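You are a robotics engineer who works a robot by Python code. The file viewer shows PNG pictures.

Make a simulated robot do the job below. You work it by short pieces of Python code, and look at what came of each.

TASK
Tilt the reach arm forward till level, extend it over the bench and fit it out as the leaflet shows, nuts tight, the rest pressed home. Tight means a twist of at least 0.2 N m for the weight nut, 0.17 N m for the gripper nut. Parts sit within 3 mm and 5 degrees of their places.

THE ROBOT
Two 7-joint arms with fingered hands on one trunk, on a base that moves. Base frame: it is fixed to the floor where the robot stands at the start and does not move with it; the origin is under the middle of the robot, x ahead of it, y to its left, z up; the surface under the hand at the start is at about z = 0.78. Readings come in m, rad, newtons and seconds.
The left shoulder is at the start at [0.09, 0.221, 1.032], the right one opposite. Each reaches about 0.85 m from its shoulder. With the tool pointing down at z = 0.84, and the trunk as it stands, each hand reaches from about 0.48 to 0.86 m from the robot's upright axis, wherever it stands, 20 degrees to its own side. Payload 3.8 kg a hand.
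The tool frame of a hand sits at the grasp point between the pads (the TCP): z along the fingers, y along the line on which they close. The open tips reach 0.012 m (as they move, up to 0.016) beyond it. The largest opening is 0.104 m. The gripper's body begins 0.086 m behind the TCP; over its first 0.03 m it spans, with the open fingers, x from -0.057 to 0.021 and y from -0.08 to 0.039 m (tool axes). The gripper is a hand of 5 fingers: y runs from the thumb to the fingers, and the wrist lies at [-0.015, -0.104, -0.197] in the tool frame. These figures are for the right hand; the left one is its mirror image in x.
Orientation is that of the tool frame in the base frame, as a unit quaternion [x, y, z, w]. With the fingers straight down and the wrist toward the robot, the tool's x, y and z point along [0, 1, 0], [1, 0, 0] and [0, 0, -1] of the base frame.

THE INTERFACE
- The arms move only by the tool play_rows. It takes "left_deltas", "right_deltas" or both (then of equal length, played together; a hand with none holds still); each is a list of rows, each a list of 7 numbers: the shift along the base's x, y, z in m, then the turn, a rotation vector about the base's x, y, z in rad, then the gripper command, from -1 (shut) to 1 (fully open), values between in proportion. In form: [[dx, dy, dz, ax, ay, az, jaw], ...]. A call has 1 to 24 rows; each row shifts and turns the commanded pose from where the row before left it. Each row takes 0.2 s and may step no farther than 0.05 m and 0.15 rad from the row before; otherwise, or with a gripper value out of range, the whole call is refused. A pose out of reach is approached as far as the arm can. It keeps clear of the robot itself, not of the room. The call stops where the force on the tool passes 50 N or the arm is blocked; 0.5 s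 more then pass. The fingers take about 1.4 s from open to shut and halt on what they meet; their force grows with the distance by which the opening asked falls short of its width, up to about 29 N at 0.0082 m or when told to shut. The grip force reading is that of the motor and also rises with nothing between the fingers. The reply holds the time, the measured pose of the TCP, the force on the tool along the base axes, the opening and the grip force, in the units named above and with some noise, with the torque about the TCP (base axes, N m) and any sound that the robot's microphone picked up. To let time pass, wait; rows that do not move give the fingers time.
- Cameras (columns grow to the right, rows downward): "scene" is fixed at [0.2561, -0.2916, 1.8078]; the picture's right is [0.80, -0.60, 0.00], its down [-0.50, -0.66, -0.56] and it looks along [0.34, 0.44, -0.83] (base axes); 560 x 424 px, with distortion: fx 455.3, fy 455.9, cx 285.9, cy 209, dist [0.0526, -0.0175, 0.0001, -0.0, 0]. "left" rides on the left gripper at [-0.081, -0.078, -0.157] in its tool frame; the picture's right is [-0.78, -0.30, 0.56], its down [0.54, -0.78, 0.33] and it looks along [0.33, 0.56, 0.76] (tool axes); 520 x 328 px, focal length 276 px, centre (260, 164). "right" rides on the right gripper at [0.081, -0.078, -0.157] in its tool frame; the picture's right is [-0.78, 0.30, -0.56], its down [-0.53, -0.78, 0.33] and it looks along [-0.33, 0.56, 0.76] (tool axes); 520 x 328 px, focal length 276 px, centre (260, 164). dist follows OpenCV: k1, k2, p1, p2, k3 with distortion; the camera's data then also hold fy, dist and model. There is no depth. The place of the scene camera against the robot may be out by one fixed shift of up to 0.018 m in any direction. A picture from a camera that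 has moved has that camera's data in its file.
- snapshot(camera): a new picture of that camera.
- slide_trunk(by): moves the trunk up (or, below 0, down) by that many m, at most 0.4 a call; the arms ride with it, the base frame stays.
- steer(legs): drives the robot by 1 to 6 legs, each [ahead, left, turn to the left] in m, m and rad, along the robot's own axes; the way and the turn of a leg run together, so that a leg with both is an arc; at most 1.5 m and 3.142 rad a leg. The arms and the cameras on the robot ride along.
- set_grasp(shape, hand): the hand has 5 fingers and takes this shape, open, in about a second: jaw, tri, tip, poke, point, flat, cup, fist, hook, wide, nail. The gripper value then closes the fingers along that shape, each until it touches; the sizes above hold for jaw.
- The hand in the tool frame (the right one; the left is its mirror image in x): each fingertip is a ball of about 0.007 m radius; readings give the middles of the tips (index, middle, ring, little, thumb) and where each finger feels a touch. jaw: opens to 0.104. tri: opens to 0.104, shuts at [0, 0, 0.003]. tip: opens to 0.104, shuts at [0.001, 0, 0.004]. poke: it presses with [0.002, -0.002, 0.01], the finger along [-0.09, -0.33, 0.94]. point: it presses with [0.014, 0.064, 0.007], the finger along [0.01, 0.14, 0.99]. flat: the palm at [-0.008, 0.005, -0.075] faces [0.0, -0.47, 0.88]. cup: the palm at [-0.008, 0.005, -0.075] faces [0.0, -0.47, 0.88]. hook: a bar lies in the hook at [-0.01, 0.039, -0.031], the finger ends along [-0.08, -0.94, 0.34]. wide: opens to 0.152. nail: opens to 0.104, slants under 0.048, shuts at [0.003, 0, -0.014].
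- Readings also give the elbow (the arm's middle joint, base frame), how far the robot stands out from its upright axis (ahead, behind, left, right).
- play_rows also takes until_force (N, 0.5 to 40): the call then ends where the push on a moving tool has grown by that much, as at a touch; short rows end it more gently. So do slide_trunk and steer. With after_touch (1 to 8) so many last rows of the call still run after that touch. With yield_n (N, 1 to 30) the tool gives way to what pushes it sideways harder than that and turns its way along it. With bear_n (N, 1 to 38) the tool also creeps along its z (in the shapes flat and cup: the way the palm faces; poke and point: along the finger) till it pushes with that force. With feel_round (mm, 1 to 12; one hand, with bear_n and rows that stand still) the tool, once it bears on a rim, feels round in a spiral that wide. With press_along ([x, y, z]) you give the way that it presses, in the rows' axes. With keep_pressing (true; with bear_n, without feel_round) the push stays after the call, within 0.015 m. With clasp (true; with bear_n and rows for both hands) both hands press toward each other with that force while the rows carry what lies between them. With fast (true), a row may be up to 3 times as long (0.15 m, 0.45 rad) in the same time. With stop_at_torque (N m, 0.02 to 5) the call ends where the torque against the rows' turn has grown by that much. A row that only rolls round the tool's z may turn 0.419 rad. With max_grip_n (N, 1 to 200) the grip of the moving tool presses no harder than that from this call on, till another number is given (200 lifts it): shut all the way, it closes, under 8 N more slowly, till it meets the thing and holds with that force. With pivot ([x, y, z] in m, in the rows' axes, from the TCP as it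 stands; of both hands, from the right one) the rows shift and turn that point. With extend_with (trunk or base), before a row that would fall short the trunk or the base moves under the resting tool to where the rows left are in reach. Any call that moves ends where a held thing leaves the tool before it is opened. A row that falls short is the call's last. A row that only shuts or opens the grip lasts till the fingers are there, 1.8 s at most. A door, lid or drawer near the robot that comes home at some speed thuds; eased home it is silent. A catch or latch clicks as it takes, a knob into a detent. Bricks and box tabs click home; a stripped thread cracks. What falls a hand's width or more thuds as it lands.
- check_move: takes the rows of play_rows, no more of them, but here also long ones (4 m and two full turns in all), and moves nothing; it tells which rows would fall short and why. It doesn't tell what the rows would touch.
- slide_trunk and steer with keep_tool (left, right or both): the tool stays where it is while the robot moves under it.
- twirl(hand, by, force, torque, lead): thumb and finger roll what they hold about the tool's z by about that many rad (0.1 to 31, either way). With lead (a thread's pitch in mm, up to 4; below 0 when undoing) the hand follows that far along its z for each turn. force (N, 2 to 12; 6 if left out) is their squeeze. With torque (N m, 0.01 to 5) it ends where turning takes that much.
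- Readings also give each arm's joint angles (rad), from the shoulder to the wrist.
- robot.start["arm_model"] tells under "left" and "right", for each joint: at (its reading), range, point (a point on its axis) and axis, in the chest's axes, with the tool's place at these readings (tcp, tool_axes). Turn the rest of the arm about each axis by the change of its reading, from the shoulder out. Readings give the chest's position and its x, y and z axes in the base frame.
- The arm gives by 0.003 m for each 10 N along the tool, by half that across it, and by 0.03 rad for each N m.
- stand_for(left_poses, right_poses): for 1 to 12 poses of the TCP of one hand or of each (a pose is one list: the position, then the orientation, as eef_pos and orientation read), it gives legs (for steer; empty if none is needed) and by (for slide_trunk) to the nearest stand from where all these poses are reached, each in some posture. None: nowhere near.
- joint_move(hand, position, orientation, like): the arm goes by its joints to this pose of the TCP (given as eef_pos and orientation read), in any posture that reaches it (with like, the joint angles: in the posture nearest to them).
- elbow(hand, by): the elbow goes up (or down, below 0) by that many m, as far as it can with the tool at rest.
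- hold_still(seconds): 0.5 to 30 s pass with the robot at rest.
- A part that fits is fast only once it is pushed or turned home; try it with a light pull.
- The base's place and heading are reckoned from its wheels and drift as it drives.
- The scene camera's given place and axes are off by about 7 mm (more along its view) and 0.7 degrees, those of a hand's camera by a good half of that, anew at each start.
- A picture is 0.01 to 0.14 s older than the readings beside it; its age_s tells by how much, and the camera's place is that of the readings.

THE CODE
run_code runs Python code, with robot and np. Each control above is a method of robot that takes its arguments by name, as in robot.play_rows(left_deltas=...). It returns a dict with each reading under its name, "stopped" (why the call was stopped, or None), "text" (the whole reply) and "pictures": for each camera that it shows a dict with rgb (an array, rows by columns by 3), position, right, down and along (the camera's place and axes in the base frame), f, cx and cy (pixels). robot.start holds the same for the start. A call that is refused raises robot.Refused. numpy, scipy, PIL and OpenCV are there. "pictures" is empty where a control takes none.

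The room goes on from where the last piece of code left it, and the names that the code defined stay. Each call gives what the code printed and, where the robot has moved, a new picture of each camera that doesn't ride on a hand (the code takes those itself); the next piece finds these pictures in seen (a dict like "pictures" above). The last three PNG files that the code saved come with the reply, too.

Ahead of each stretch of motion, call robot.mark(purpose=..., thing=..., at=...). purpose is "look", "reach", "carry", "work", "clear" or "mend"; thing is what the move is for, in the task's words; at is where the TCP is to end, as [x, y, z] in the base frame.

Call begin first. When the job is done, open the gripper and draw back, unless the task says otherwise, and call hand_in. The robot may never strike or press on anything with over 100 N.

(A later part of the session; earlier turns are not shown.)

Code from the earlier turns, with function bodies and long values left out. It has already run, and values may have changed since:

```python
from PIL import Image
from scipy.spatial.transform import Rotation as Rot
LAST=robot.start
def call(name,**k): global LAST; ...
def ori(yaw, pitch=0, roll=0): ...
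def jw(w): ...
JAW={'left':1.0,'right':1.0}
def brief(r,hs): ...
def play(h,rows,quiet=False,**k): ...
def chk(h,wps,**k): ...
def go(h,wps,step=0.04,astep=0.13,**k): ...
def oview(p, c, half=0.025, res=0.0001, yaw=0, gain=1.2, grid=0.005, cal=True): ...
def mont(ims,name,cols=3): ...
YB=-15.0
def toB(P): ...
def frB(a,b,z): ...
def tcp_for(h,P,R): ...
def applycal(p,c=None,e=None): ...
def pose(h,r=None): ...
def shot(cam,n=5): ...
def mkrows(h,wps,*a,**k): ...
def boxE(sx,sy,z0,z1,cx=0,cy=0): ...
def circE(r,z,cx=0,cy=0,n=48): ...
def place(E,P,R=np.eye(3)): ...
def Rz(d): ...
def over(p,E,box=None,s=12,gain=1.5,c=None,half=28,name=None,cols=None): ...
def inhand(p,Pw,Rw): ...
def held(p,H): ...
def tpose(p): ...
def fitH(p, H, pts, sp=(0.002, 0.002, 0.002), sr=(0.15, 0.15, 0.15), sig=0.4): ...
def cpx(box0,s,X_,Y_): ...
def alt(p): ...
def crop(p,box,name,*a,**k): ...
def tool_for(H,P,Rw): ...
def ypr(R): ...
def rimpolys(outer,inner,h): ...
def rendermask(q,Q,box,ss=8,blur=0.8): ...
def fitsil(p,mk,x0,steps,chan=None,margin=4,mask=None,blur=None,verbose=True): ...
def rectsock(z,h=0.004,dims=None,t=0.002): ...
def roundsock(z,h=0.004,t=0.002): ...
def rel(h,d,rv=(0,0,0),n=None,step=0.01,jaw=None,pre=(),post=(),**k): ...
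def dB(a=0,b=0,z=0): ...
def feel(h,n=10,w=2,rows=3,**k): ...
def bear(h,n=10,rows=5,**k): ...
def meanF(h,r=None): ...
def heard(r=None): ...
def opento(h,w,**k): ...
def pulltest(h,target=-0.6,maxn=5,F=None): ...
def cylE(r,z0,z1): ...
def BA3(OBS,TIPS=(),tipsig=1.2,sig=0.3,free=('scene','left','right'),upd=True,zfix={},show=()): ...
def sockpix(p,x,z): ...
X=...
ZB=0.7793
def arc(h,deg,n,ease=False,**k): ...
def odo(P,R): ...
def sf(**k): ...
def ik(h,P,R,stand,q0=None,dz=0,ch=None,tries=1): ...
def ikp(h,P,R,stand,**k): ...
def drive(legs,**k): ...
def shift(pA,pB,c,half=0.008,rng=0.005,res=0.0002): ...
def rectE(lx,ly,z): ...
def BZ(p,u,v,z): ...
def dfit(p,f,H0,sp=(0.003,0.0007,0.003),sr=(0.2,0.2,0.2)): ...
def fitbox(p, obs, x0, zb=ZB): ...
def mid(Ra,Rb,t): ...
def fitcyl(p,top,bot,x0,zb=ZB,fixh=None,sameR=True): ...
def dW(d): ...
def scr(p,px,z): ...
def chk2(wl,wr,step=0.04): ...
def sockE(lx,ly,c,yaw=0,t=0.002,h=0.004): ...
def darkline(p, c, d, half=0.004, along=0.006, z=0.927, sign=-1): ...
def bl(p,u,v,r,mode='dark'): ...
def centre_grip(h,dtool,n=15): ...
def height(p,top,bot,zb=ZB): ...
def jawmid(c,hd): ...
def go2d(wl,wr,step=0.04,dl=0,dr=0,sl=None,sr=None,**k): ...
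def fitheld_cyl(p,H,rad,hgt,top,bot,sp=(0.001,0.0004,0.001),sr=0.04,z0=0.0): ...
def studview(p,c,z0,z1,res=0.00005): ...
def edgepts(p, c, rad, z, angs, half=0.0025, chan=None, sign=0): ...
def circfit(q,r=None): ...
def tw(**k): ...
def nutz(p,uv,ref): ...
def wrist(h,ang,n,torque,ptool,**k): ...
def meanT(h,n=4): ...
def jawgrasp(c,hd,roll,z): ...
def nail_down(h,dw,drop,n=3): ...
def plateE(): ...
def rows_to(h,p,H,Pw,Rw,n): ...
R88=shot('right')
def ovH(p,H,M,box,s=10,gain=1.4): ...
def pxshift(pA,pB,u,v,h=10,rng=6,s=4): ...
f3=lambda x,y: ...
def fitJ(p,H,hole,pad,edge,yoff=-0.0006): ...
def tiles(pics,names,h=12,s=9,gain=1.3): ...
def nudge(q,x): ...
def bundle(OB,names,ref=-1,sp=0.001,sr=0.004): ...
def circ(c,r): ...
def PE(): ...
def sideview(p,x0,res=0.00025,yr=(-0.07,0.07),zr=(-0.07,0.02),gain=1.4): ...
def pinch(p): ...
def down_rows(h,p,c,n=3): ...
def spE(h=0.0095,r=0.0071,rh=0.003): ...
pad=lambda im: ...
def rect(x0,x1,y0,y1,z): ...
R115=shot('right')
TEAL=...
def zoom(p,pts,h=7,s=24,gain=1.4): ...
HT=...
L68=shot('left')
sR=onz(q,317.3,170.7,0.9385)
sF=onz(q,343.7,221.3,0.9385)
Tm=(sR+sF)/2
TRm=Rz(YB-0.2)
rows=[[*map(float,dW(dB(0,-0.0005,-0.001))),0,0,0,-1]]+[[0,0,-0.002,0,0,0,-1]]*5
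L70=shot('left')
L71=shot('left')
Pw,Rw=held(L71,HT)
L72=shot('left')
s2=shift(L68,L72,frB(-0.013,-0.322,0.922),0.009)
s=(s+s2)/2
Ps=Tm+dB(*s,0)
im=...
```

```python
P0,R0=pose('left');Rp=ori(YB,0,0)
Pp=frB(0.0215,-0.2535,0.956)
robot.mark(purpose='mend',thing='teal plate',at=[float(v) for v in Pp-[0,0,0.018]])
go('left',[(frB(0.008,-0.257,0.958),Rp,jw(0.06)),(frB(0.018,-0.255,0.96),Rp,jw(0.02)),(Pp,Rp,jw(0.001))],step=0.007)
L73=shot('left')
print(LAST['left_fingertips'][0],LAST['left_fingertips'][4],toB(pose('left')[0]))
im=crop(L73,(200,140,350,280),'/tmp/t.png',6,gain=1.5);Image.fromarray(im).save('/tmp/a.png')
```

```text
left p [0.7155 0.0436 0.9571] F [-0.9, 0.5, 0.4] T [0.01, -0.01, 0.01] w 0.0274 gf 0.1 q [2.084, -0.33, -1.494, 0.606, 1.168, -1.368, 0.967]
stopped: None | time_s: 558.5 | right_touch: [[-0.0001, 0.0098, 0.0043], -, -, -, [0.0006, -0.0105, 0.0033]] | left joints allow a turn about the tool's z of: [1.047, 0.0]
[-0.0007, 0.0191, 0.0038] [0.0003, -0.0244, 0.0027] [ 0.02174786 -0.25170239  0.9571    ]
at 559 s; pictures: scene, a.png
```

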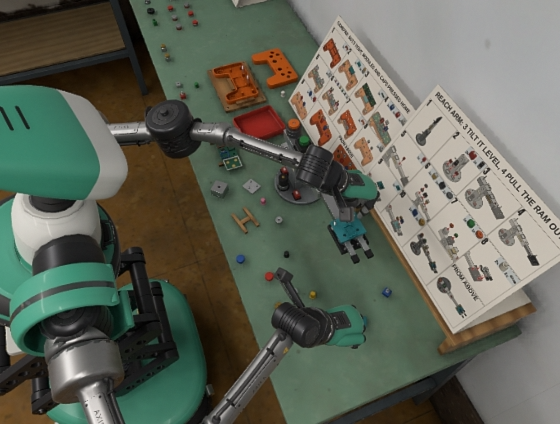

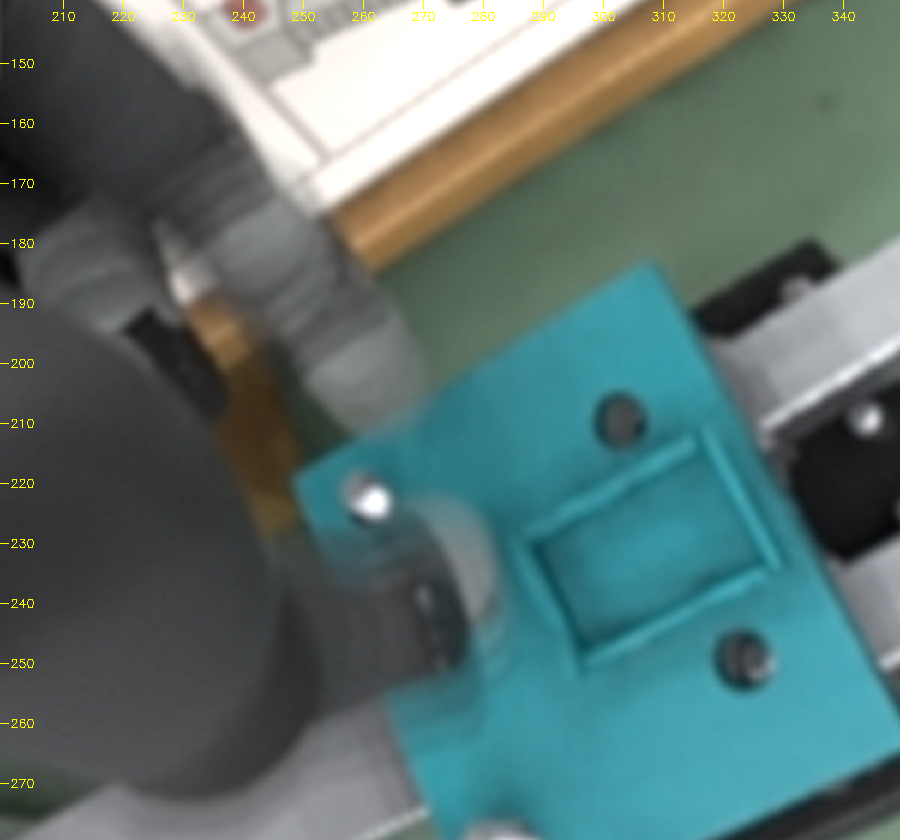

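```python
j=jw(0.001)
r=play('left',[[*map(float,dW(dB(0,-0.001,-0.003))),0,0,0,j]]+[[0,0,-0.002,0,0,0,j]]*12,until_force=8)
L74=shot('left')
print(LAST['left_fingertips'][0],LAST['left_fingertips'][4],toB(pose('left')[0]),heard())
s=shift(L68,L74,frB(0.018,-0.322,0.922),0.009);s2=shift(L68,L74,frB(-0.013,-0.322,0.922),0.009);s=(s+s2)/2
Ps=Tm+dB(*s,0);Ps[2]=0.926
im=over(L74,[circ(sR+dB(*s,0),0.0025),circ(sF+dB(*s,0),0.0025)]+[e@TRm.T+Ps for e in TEAL],box=(220,160,360,300),s=7,gain=1.5);Image.fromarray(im).save('/tmp/a.png')
```

```text
left p [0.7165 0.0417 0.94  ] F [-0.9, -1.0, 0.9] T [-0.02, 0.02, 0.02] w 0.0001 gf 10.2 q [2.053, -0.321, -1.503, 0.635, 1.143, -1.353, 0.995]
stopped: stopped in row 12 (left hand): the force on the tool changed by as much as was asked; the commanded pose now lies on the row's line, as far along as the tool got | time_s: 562.0 | right_touch: [[0.0, 0.0099, 0.0042], -, -, -, [0.0008, -0.0105, 0.003]] | left joints allow a turn about the tool's z of: [1.047, 0.0] | stopped in row 12 (left hand): the force on the tool changed by as much as was asked; the commanded pose now lies on the row's line, as far along as the tool got
[-0.0063, 0.0011, 0.0042] [0.001, -0.0049, 0.0021] [ 0.02321458 -0.25327042  0.94      ] []
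  shift [0.19 1.69] q 0.99
  shift [0.28 1.72] q 0.99
at 562 s; pictures: scene, a.png
```

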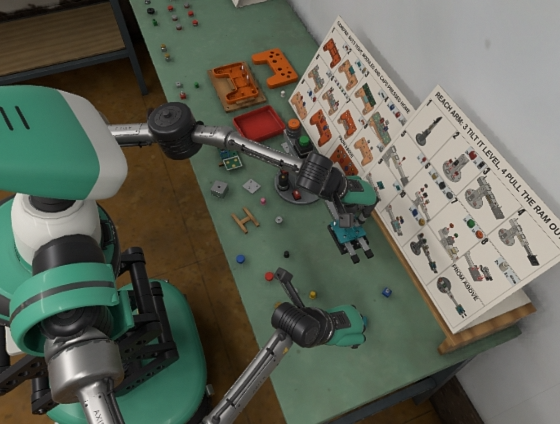

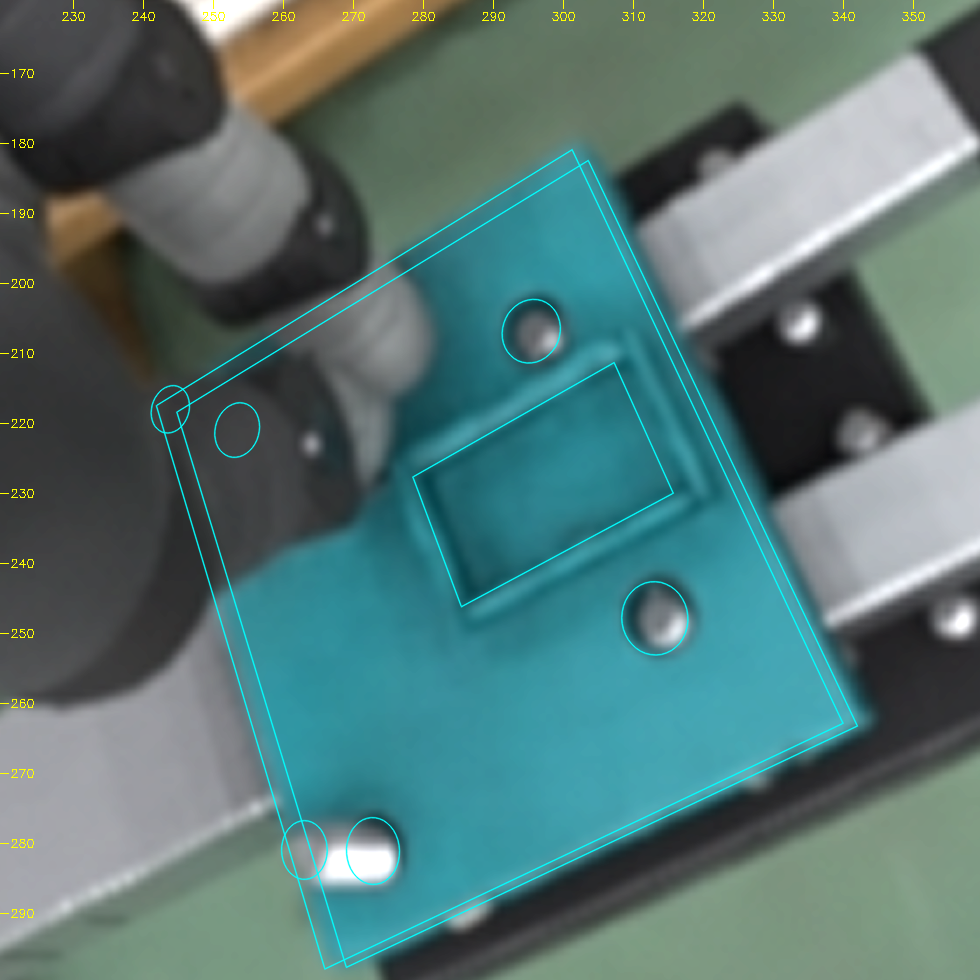

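```python
a=oview(R88,np.array([*X['servo'][:2],ZB+0.022]),half=0.08,res=0.0002,yaw=YB,gain=1.4,grid=0.01)
b=oview(R88,np.array([*X['servo'][:2],ZB+0.022]),half=0.025,res=0.0000625,yaw=YB,gain=1.6,grid=0.005)
mont([a,b],'/tmp/a.png');print(toB(applycal(R88)['position']))
```

```text
[-0.10157871  0.07226354  1.18199729]
at 562 s; pictures: a.png
```

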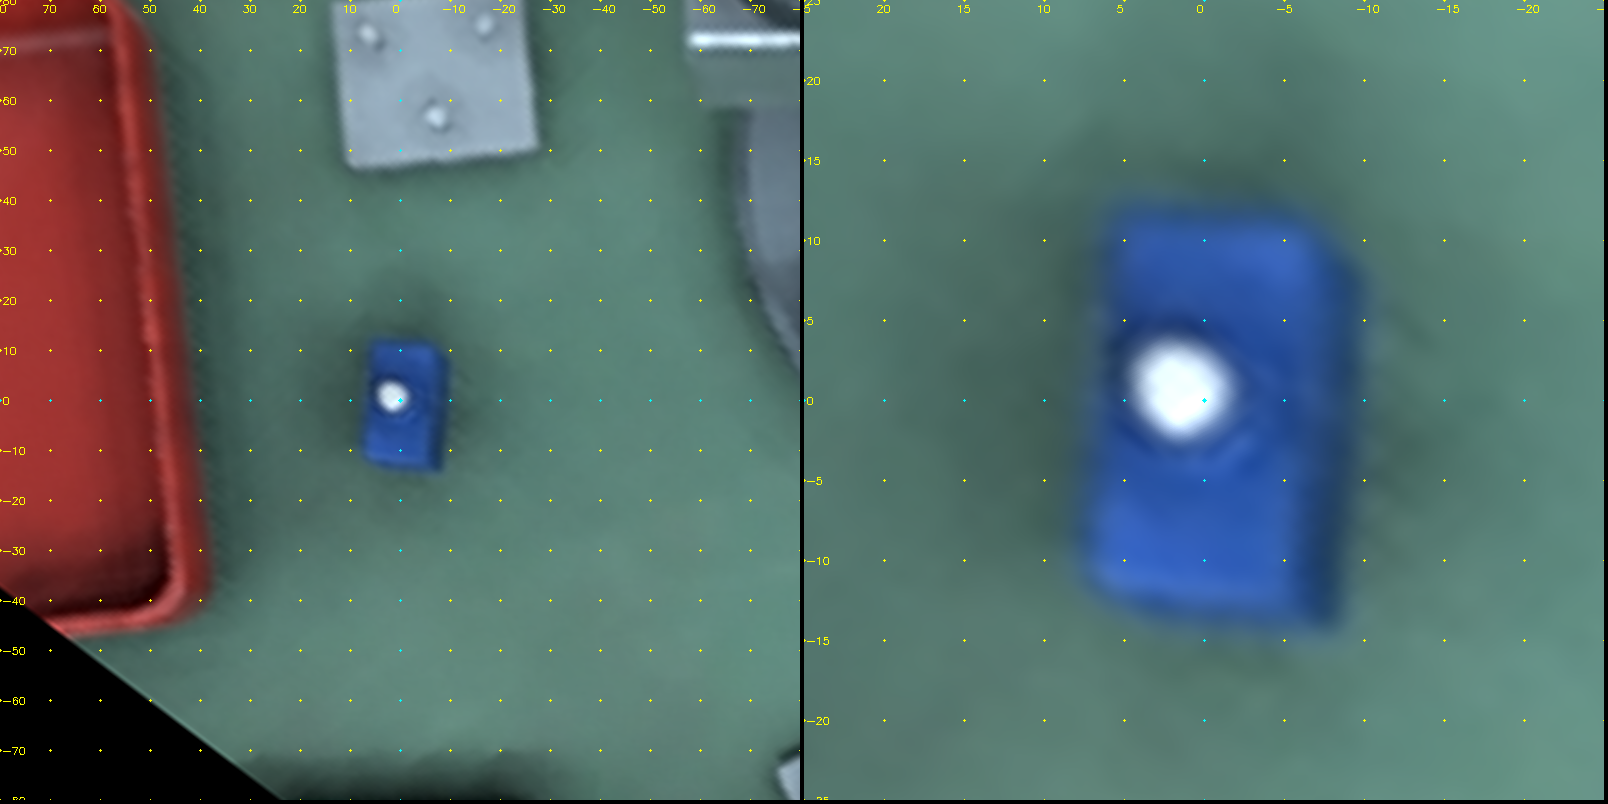

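```python
cS=np.array([*X['servo'][:2],ZB+0.0145]);RS=ori(YB-93.5,0,0);gS=tcp_for('left',cS,RS)
PL,RL0=pose('left');PR,RR0=pose('right')
wl=[(PL+dB(-0.005,0.003,0.03),RL0,jw(0.005)),(frB(-0.11,-0.13,1.0),mid(RL0,RS,0.4),jw(0.026)),(frB(-0.125,0.10,0.96),mid(RL0,RS,0.9),jw(0.026)),(gS+dB(-0.03,0.012,0.08),RS,jw(0.026)),(gS+[0,0,0.04],RS,jw(0.026))]
HB=(np.array([0.0005,0.0,0.0137]),np.diag([1,-1,-1.]))
RNr=ori(YB+10,0,0);stR=np.array([*X['stR'][:2],0.9385]);stF=np.array([*X['stF'][:2],0.9385])
Ptr=stR+[0,0,0.015]-RNr@HB[0]
wr=[(frB(-0.06,-0.39,0.965),RNr,-1),(frB(0.015,-0.27,0.985),RNr,-1),(Ptr,RNr,-1)]
chk('left',wl);chk('right',wr)
print(len(mkrows('left',wl,0.04,0.13)),len(mkrows('right',wr,0.035,0.13)))
```

```text
left 18 rows: every row is in reach
left fingertips at the last pose, as now bent (base frame): [[0.747, 0.446, 0.833], [0.763, 0.444, 0.896], [0.779, 0.44, 0.903], [0.791, 0.437, 0.907], [0.757, 0.449, 0.835]]
right 9 rows: right hand would fall short: row 8, 9 (row 8: the arm would meet the other arm; short by 0.029 m and 0.0 rad; the last pose is in reach with the trunk moved by -0.1 m; with extend_with the robot looks for a place from which the rows are in reach)
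right fingertips at the last pose, as now bent (base frame): [[0.739, 0.056, 0.963], [0.723, 0.049, 1.027], [0.719, 0.033, 1.034], [0.716, 0.021, 1.039], [0.711, 0.06, 0.965]]
18 10
at 562 s; pictures: scene
```

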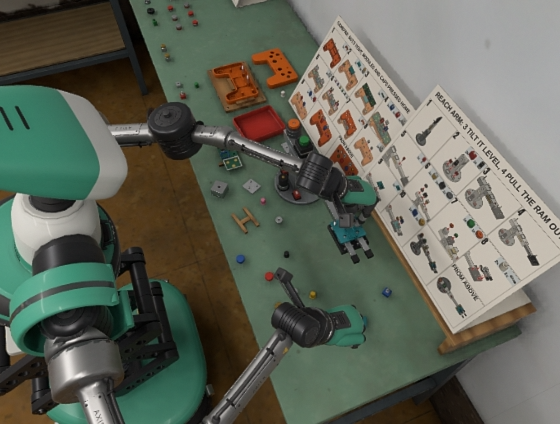

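```python
robot.mark(purpose='carry',thing='brass nut',at=[float(v) for v in stR+[0,0,0.005]])
r=go2d(wl,wr,step=0.04,sr=0.035,dr=7)
L75=shot('left');R117=shot('right')
def nutE(): return [circ([0,0,0.0134],0.0105),circ([0,0,0.0134],0.003),circ([0,0,0.007],0.0105),circ([0,0,0],0.003)]
Pw=held(R117,HB)[0];print(toB(Pw),pxshift(R115,R117,253,213,8))
Ps=np.array([*((stR+stF)/2)[:2],0.926])
a=over(R117,[circ(stR,0.0025),circ(stF,0.0025)]+[e+Pw for e in nutE()]+[e@TRm.T+Ps for e in TEAL],box=(170,180,310,320),s=6,gain=1.4)
b=oview(L75,np.array([*X['servo'][:2],ZB+0.022]),half=0.03,res=0.000075,yaw=YB-93.5,gain=1.5)
mont([a,b],'/tmp/a.png')
im=crop(L75,(0,0,520,328),'/tmp/t.png',3,gain=1.3);Image.fromarray(im).save('/tmp/b2.png')
```

```text
18 None [('left', [-0.0475, 0.1427, 0.8372], 0.0265, [0.0, -0.1, 0.0]), ('right', [0.0266, -0.2394, 0.9668], 0.0154, [0.9, 0.2, -0.1])] []
[ 0.02728665 -0.23795246  0.95448508] (np.float64(-0.25), np.float64(0.0), 0.8)
at 566 s; pictures: scene, a.png, b2.png
```

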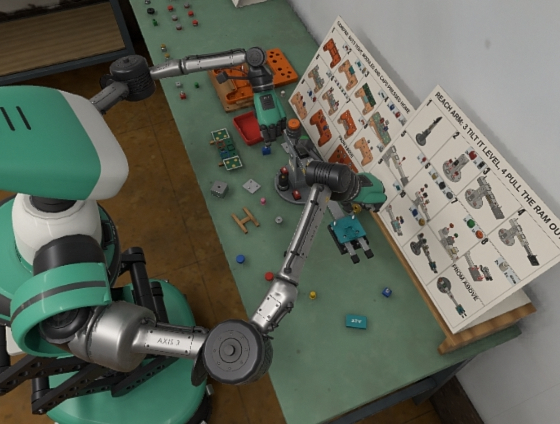

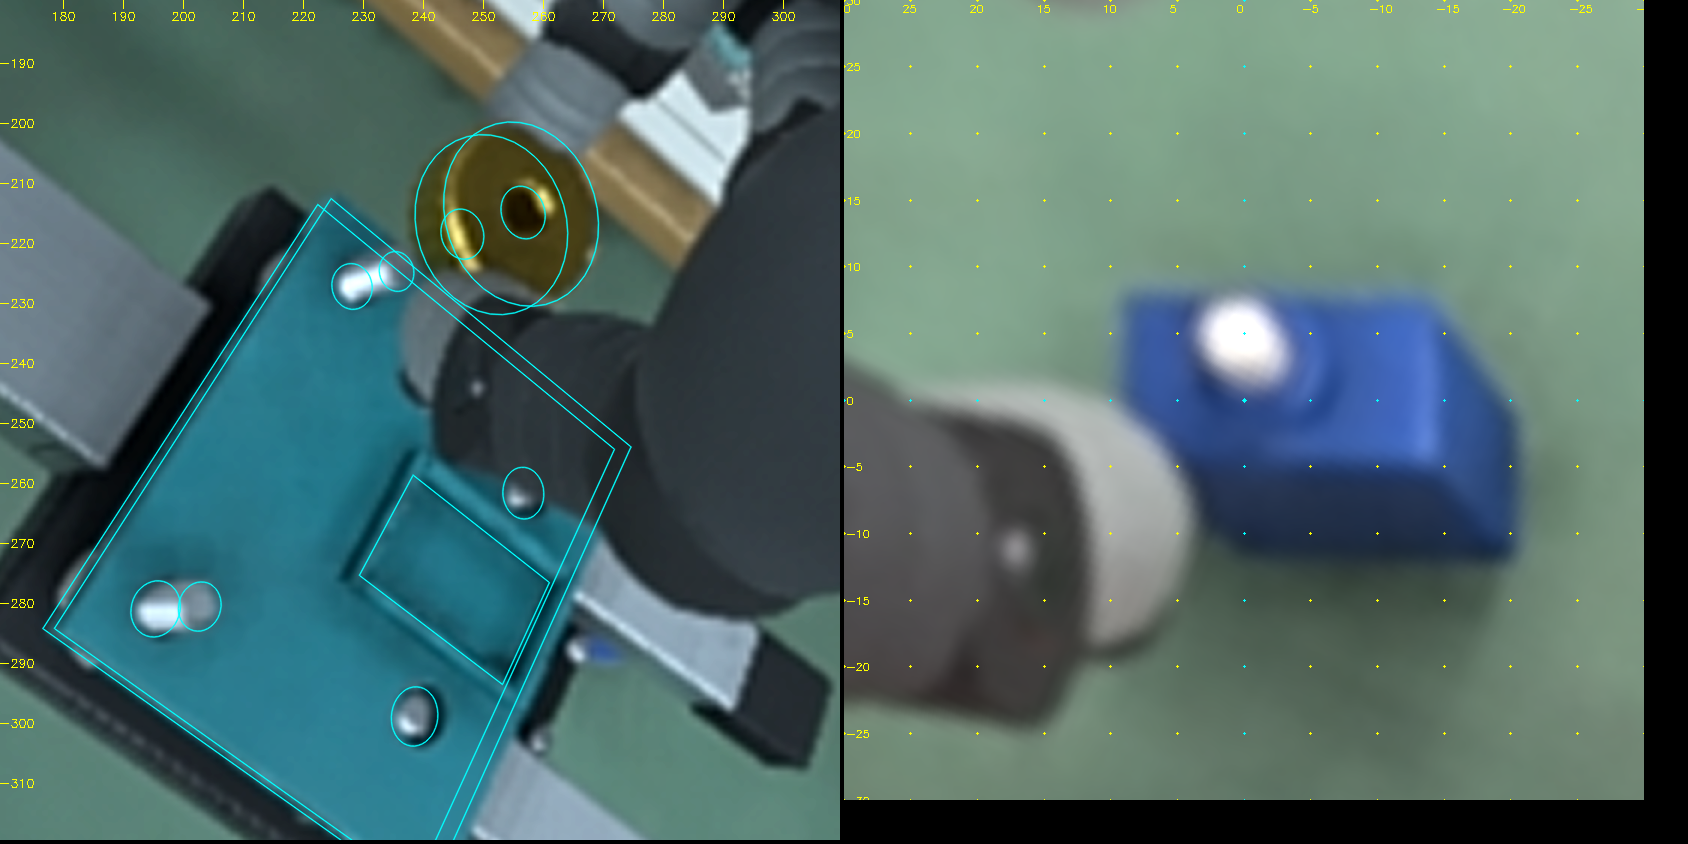

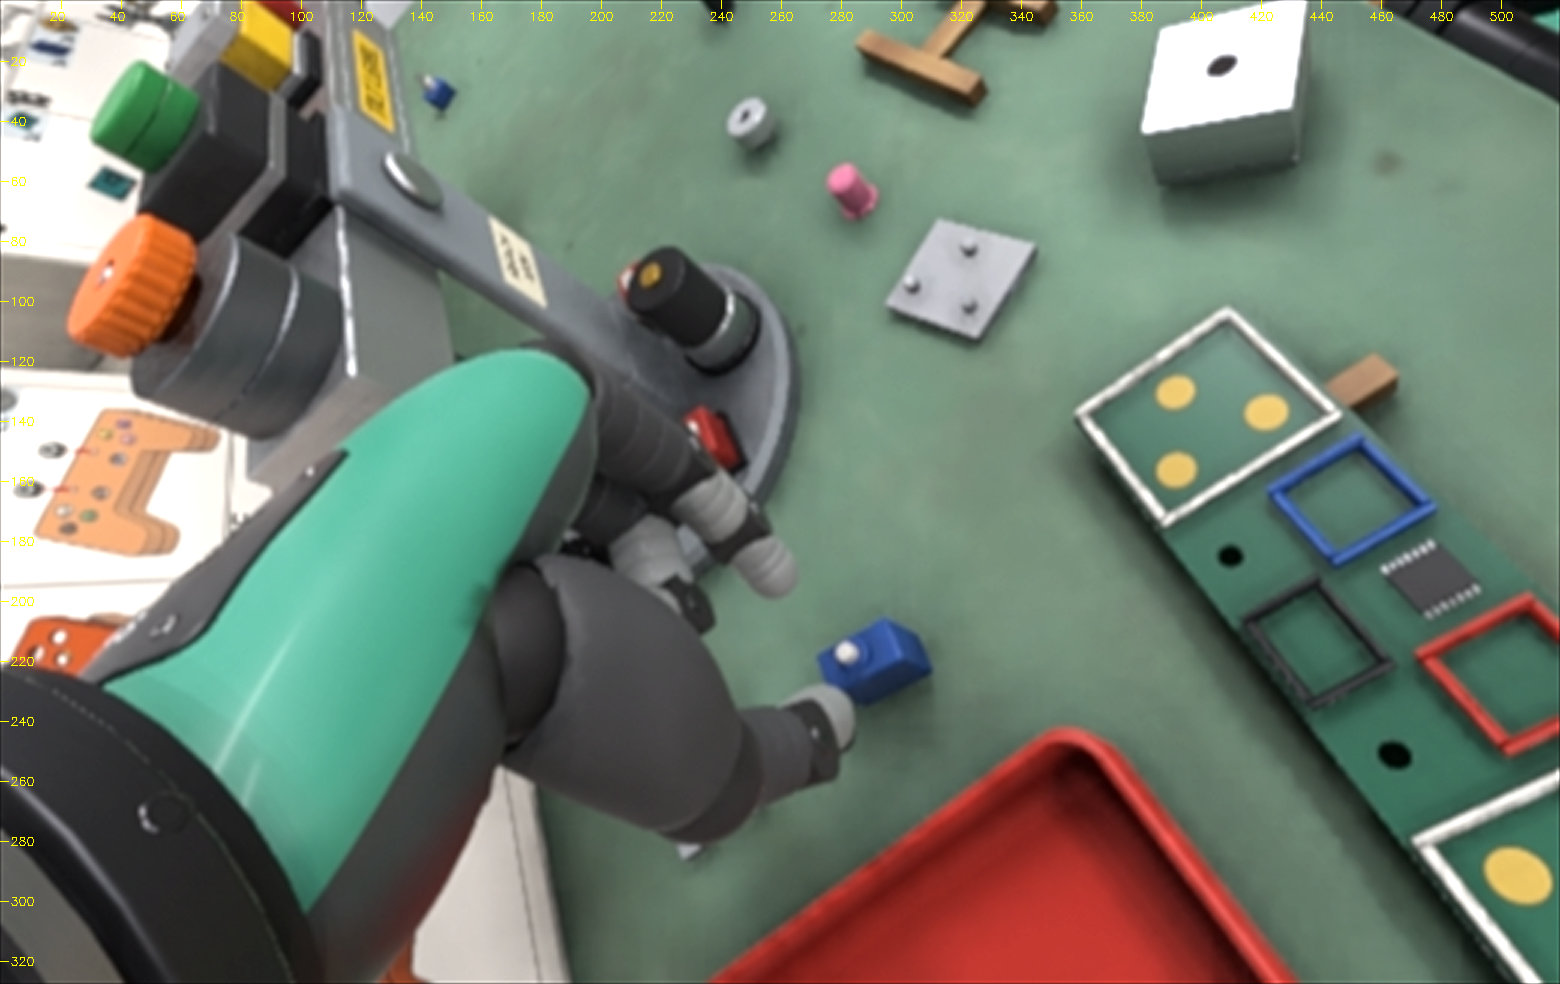

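```python
eu=Rz(YB-93.5)@np.array([1,0,0]);el=Rz(YB-93.5)@np.array([0,1,0])
SVc=np.array([*X['servo'][:2],ZB])+eu*0.00235+el*(-0.00185)
a=down_rows('left',L75,SVc+[0,0,0.0150])
d=dW(stR-Pw);b=[[float(d[0]*f),float(d[1]*f),g,0,0,0,-1.0] for f,g in((0.6,-0.005),(0.4,-0.004),(0,-0.002))]
r=call('play_rows',left_deltas=a,right_deltas=b);brief(r,['left','right'])
L76=shot('left');R118=shot('right')
Pw=held(R118,HB)[0];print(toB(Pw),pxshift(R117,R118,253,213,8))
s=shift(R117,R118,Ps+dB(-0.01,-0.025,0),0.012);s2=shift(R117,R118,stF-[0,0,0.007],0.006)
print('stud - nut',np.round((toB(stR)+[*((s+s2)/2),0]-toB(Pw))*1000,2))
ia=over(R118,[circ(stR+dB(*s,0),0.0025),circ(stF+dB(*s,0),0.0025)]+[e+Pw for e in nutE()]+[e@TRm.T+Ps+dB(*s,0) for e in TEAL],box=(180,185,300,305),s=7,gain=1.4)
pc_=pinch(L76);print(toB(pc_))
ib=oview(L76,np.array([*pc_[:2],ZB+0.020]),half=0.03,res=0.000075,yaw=YB-93.5,gain=1.5)
mont([ia,ib],'/tmp/a.png')
```

```text
left p [0.7503 0.4396 0.7978] F [-0.8, -0.4, 0.1] T [-0.02, 0.01, -0.02] w 0.0265 gf 0.1 q [1.564, 0.853, -1.21, 1.262, 1.969, -1.44, -1.276]
right p [0.7213 0.055  0.9568] F [0.3, -0.4, -0.6] T [0.0, -0.04, 0.02] w 0.0154 gf 9.9 q [1.977, 0.719, -1.384, 1.51, 1.271, -1.312, 0.628]
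stopped: None | time_s: 567.6 | right_touch: [[0.0002, 0.01, 0.0045], -, -, -, [0.0012, -0.0099, 0.0025]] | left joints allow a turn about the tool's z of: [1.745, -4.014] | right joints allow a turn about the tool's z of: [1.92, -1.396]
[ 0.02460756 -0.23817017  0.94313095] (np.float64(0.0), np.float64(0.0), 0.99)
  shift [-0.32 -0.1 ] q 0.95
  shift [-0.38 -0.15] q 0.98
stud - nut [ 0.7  -0.75 -4.63]
[-0.0490935   0.13961506  0.79418853]
at 568 s; pictures: scene, a.png
```

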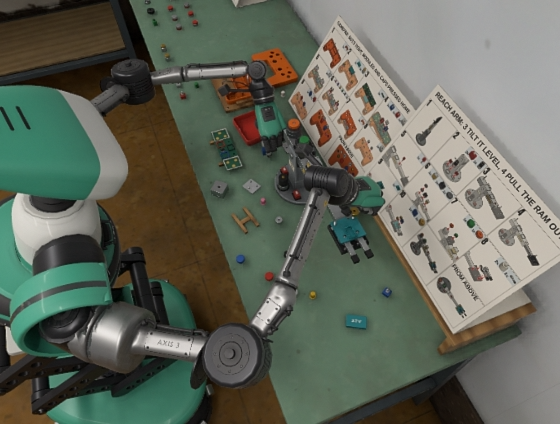

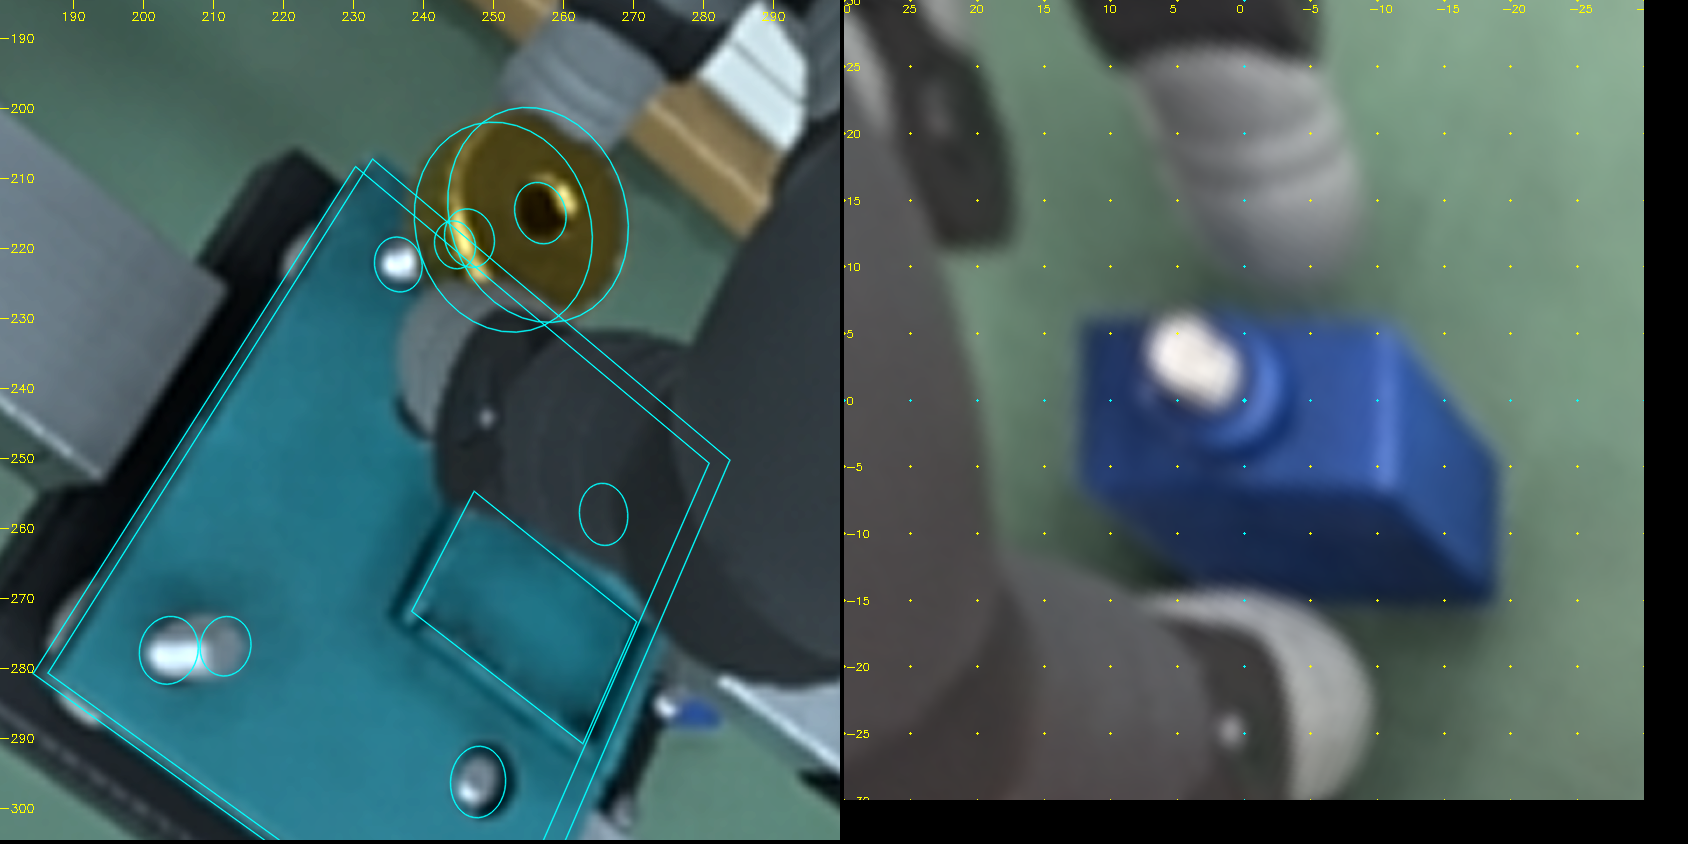

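```python
b=[[*map(float,dW(dB(0.0007,-0.0007,-0.001))),0,0,0,-1.0]]+[[0,0,-0.002,0,0,0,-1.0]]*8
a=[[0]*6+[-1.0]]*len(b)
r=call('play_rows',left_deltas=a,right_deltas=b,until_force=2.5,max_grip_n=10);JAW['left']=-1;brief(r,['left','right'])
L77=shot('left');R119=shot('right')
Pw=held(R119,HB)[0];print(toB(Pw),pxshift(R118,R119,253,213,8),pxshift(R118,R119,257,214,5))
s=shift(R117,R119,Ps+dB(-0.01,-0.025,0),0.012);s2=shift(R117,R119,stF-[0,0,0.007],0.006)
print('stud - nut',np.round((toB(stR)+[*((s+s2)/2),0]-toB(Pw))*1000,2))
ia=over(R119,[circ(stR+dB(*s,0),0.0025),circ(stF+dB(*s,0),0.0025)]+[e+Pw for e in nutE()]+[e@TRm.T+Ps+dB(*s,0) for e in TEAL],box=(180,185,300,305),s=7,gain=1.4)
pc_=pinch(L77);print(toB(pc_))
ib=oview(L77,np.array([*pc_[:2],ZB+0.020]),half=0.03,res=0.000075,yaw=YB-93.5,gain=1.5)
mont([ia,ib],'/tmp/a.png')
```

```text
left p [0.7503 0.4396 0.7977] F [0.4, 0.6, 0.0] T [0.01, 0.02, -0.01] w 0.0114 gf 9.8 q [1.564, 0.853, -1.21, 1.262, 1.969, -1.44, -1.276]
right p [0.7219 0.053  0.9444] F [-0.4, 0.6, -0.4] T [-0.02, -0.03, 0.01] w 0.0157 gf 9.5 q [1.955, 0.726, -1.386, 1.52, 1.253, -1.293, 0.635]
stopped: stopped in row 9 (right hand): the force on the tool changed by as much as was asked; the commanded pose now lies on the row's line, as far along as the tool got | time_s: 569.9 | left_touch: [[-0.002, 0.0071, 0.0034], -, -, -, [-0.0004, -0.0063, 0.002]] | right_touch: [[0.0006, 0.0099, 0.0036], -, -, -, [0.0009, -0.0098, 0.0031]] | left joints allow a turn about the tool's z of: [1.745, -4.014] | right joints allow a turn about the tool's z of: [1.92, -1.571] | stopped in row 9 (right hand): the force on the tool changed by as much as was asked; the commanded pose now lies on the row's line, as far along as the tool got
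[ 0.02553457 -0.23903821  0.93165876] (np.float64(0.25), np.float64(0.25), 0.99) (np.float64(0.25), np.float64(0.25), 0.99)
  shift [ 0.01 -1.11] q 0.94
  shift [-0.04 -0.96] q 0.97
stud - nut [ 0.11 -0.79  6.84]
[-0.04921284  0.13959455  0.79407468]
at 570 s; pictures: scene, a.png
```

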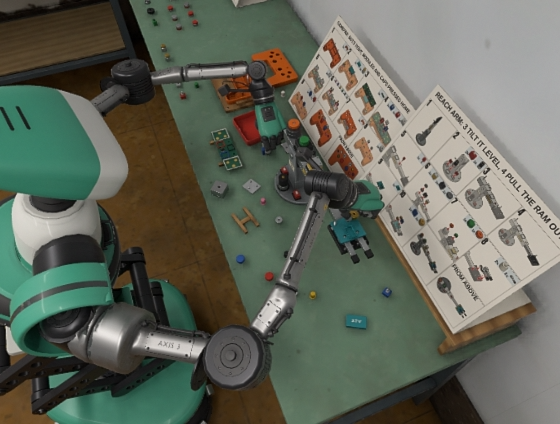

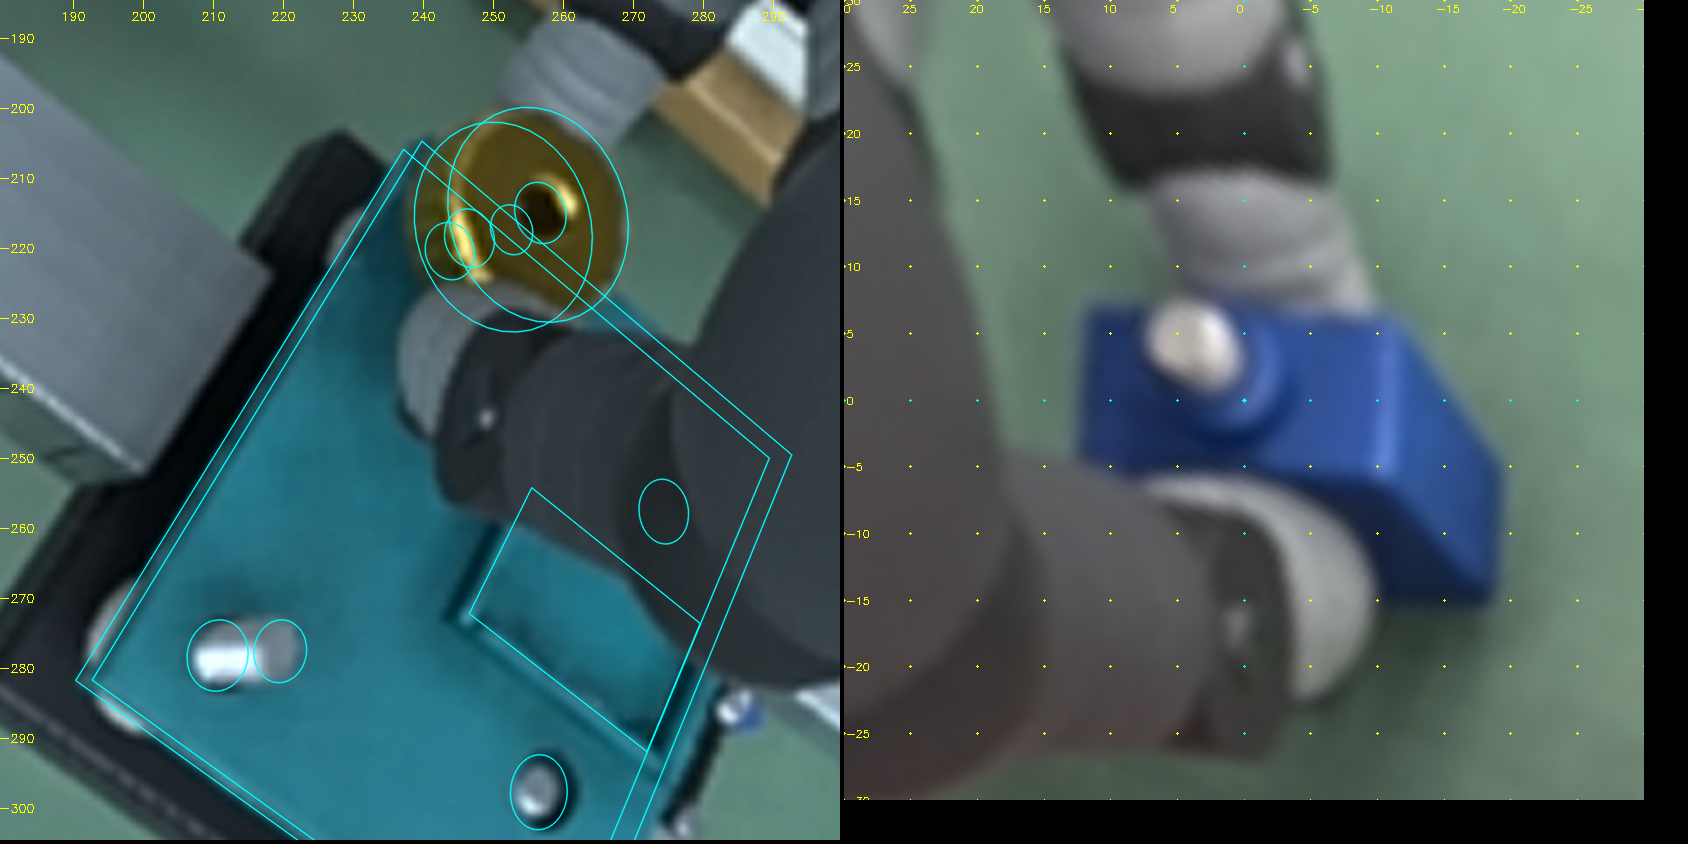

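```python
robot.mark(purpose='work',thing='brass gripper nut',at=[float(v) for v in stR+[0,0,0.002]])
def sink(pA,pB,st,ztop,refs):
    s=np.mean([shift(pA,pB,c_,h_) for c_,h_ in refs],0)
    q=applycal(pA);c_=np.array([*st[:2],ztop]);sn=shift(pA,pB,c_,0.0055,rng=0.007)
    ray=toB(c_)-toB(q['position']);ray=ray[:2]/-ray[2]
    dz=-((sn-s)@(-ray))/(ray@ray);perp=(sn-s)@np.array([-ray[1],ray[0]])/np.linalg.norm(ray)
    print('nut height change %.2f mm, sideways %.2f'%(dz*1e3,perp*1e3));return dz
r=tw(hand='right',by=12.5,lead=0.8)
R120=shot('right')
refsR=[(Ps+dB(-0.012,-0.03,0),0.009),(stF-[0,0,0.007],0.006)]
sink(R119,R120,stR,0.9451,refsR)
mont([crop(p,(185,185,295,295),'/tmp/t.png',7,gain=1.5) for p in (R119,R120)],'/tmp/a.png')
```

```text
{'stopped': None, 'time_s': 604.0, 'right_eef_pos': [0.7235, 0.0566, 0.943], 'right_orientation': [0.739, 0.674, -0.001, 0.0], 'right_wrist_force': [-0.5, -0.1, -0.2], 'right_ft_torque': [0.0, 0.0, -0.01], 'right_gripper_width': 0.025, 'right_finger_force': 0.1, 'right_fingertips': [[0.0054, 0.0181, 0.0043], [-0.0078, -0.0011, -0.0519], [-0.0244, -0.0053, -0.059], [-0.0355, -0.0075, -0.0657], [-0.0036, -0.0183, 0.0026]], 'right_joint angles': [1.95, 0.73, -1.388, 1.524, 1.251, -1.292, 0.637], 'fingers rolled': 12.444, 'strokes': 17} []
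  shift [-0.36  0.15] q 0.94
  shift [-0.38  0.13] q 0.99
  shift [-1.79  0.89] q 0.95
nut height change -2.25 mm, sideways -0.23
at 604 s; pictures: scene, a.png
```

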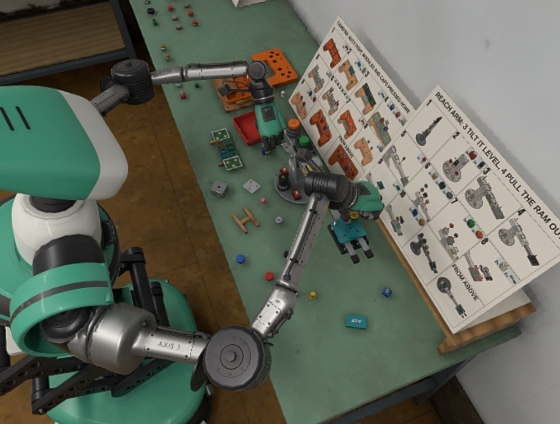

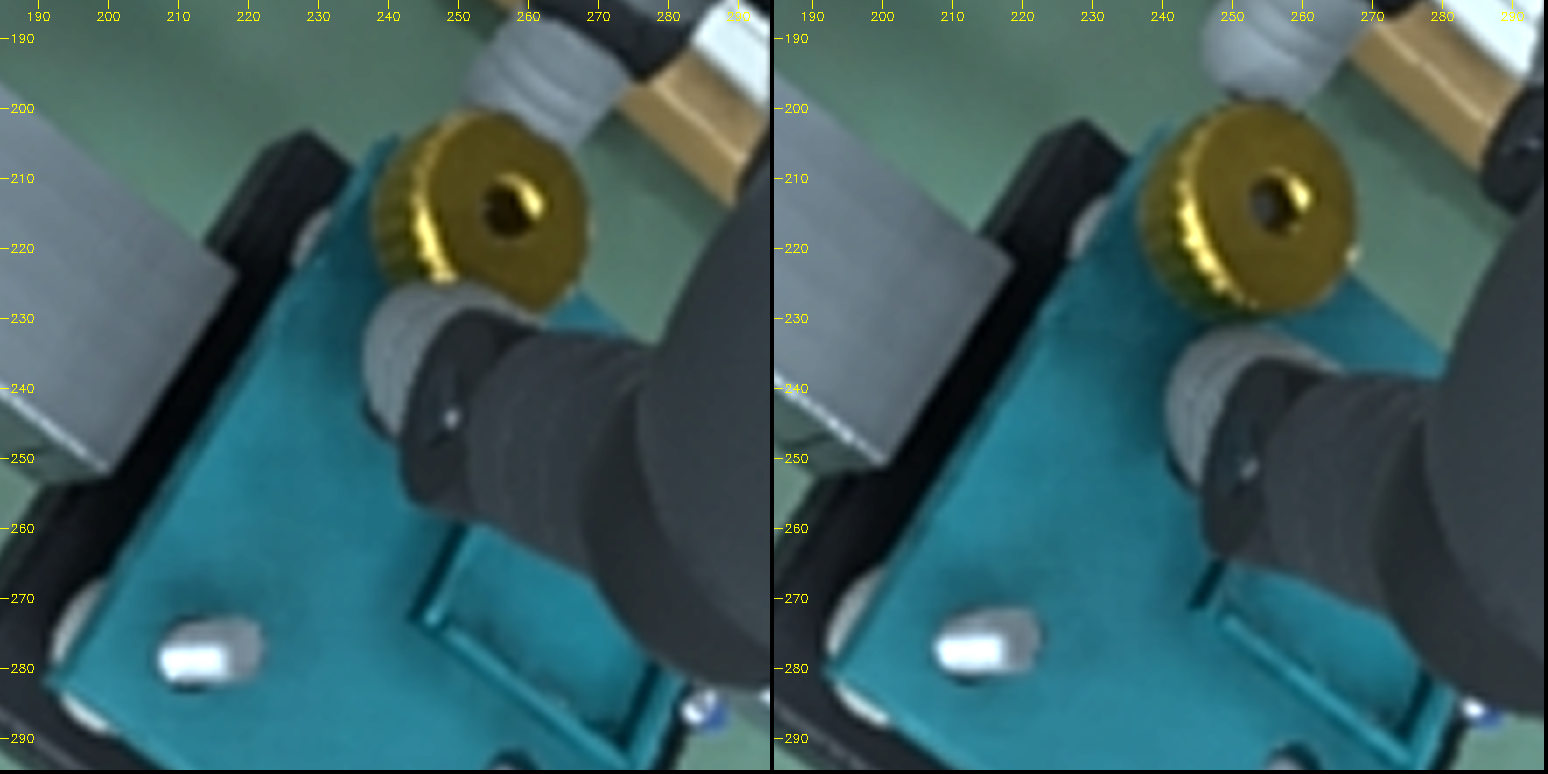

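```python
r=tw(hand='right',by=12.5,lead=0.75,torque=0.21)
print(r['text'].split('\n')[0:3])
R121=shot('right')
sink(R119,R121,stR,0.9451,refsR);sink(R120,R121,stR,0.9429,refsR)
mont([crop(p,(185,185,295,295),'/tmp/t.png',7,gain=1.5) for p in (R120,R121)],'/tmp/a.png')
```

```text
{'stopped': None, 'time_s': 654.2, 'right_eef_pos': [0.7282, 0.0616, 0.9356], 'right_orientation': [0.992, 0.127, -0.004, -0.001], 'right_wrist_force': [0.4, -0.1, 0.0], 'right_mean force': [5.21, 3.33, 1.38], 'right_ft_torque': [0.02, 0.0, -0.01], 'right_gripper_width': 0.0285, 'right_finger_force': 0.0, 'right_fingertips': [[0.0005, 0.0204, 0.0035], [-0.0085, -0.004, -0.0475], [-0.0247, -0.007, -0.055], [-0.0348, -0.0083, -0.062], [-0.0007, -0.0213, 0.003]], 'right_joint angles': [1.894, 0.304, -1.309, 1.166, 0.829, -1.983, 1.667], 'fingers rolled': 12.497, 'strokes': 16} []
['time_s: 654.2', 'left_eef_pos: [0.7543, 0.4419, 0.7979]', 'left_orientation: [0.987, -0.16, -0.003, 0.003]']
  shift [ 4.5 -5. ] q 0.44
  shift [-0.88  5.  ] q 0.33
  shift [-0.34  3.21] q 0.72
nut height change -5.15 mm, sideways 1.32
  shift [5.   0.96] q 0.45
  shift [-0.85  4.88] q 0.35
  shift [-0.38  1.62] q 0.76
nut height change -1.76 mm, sideways -2.49
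at 654 s; pictures: scene, a.png
```

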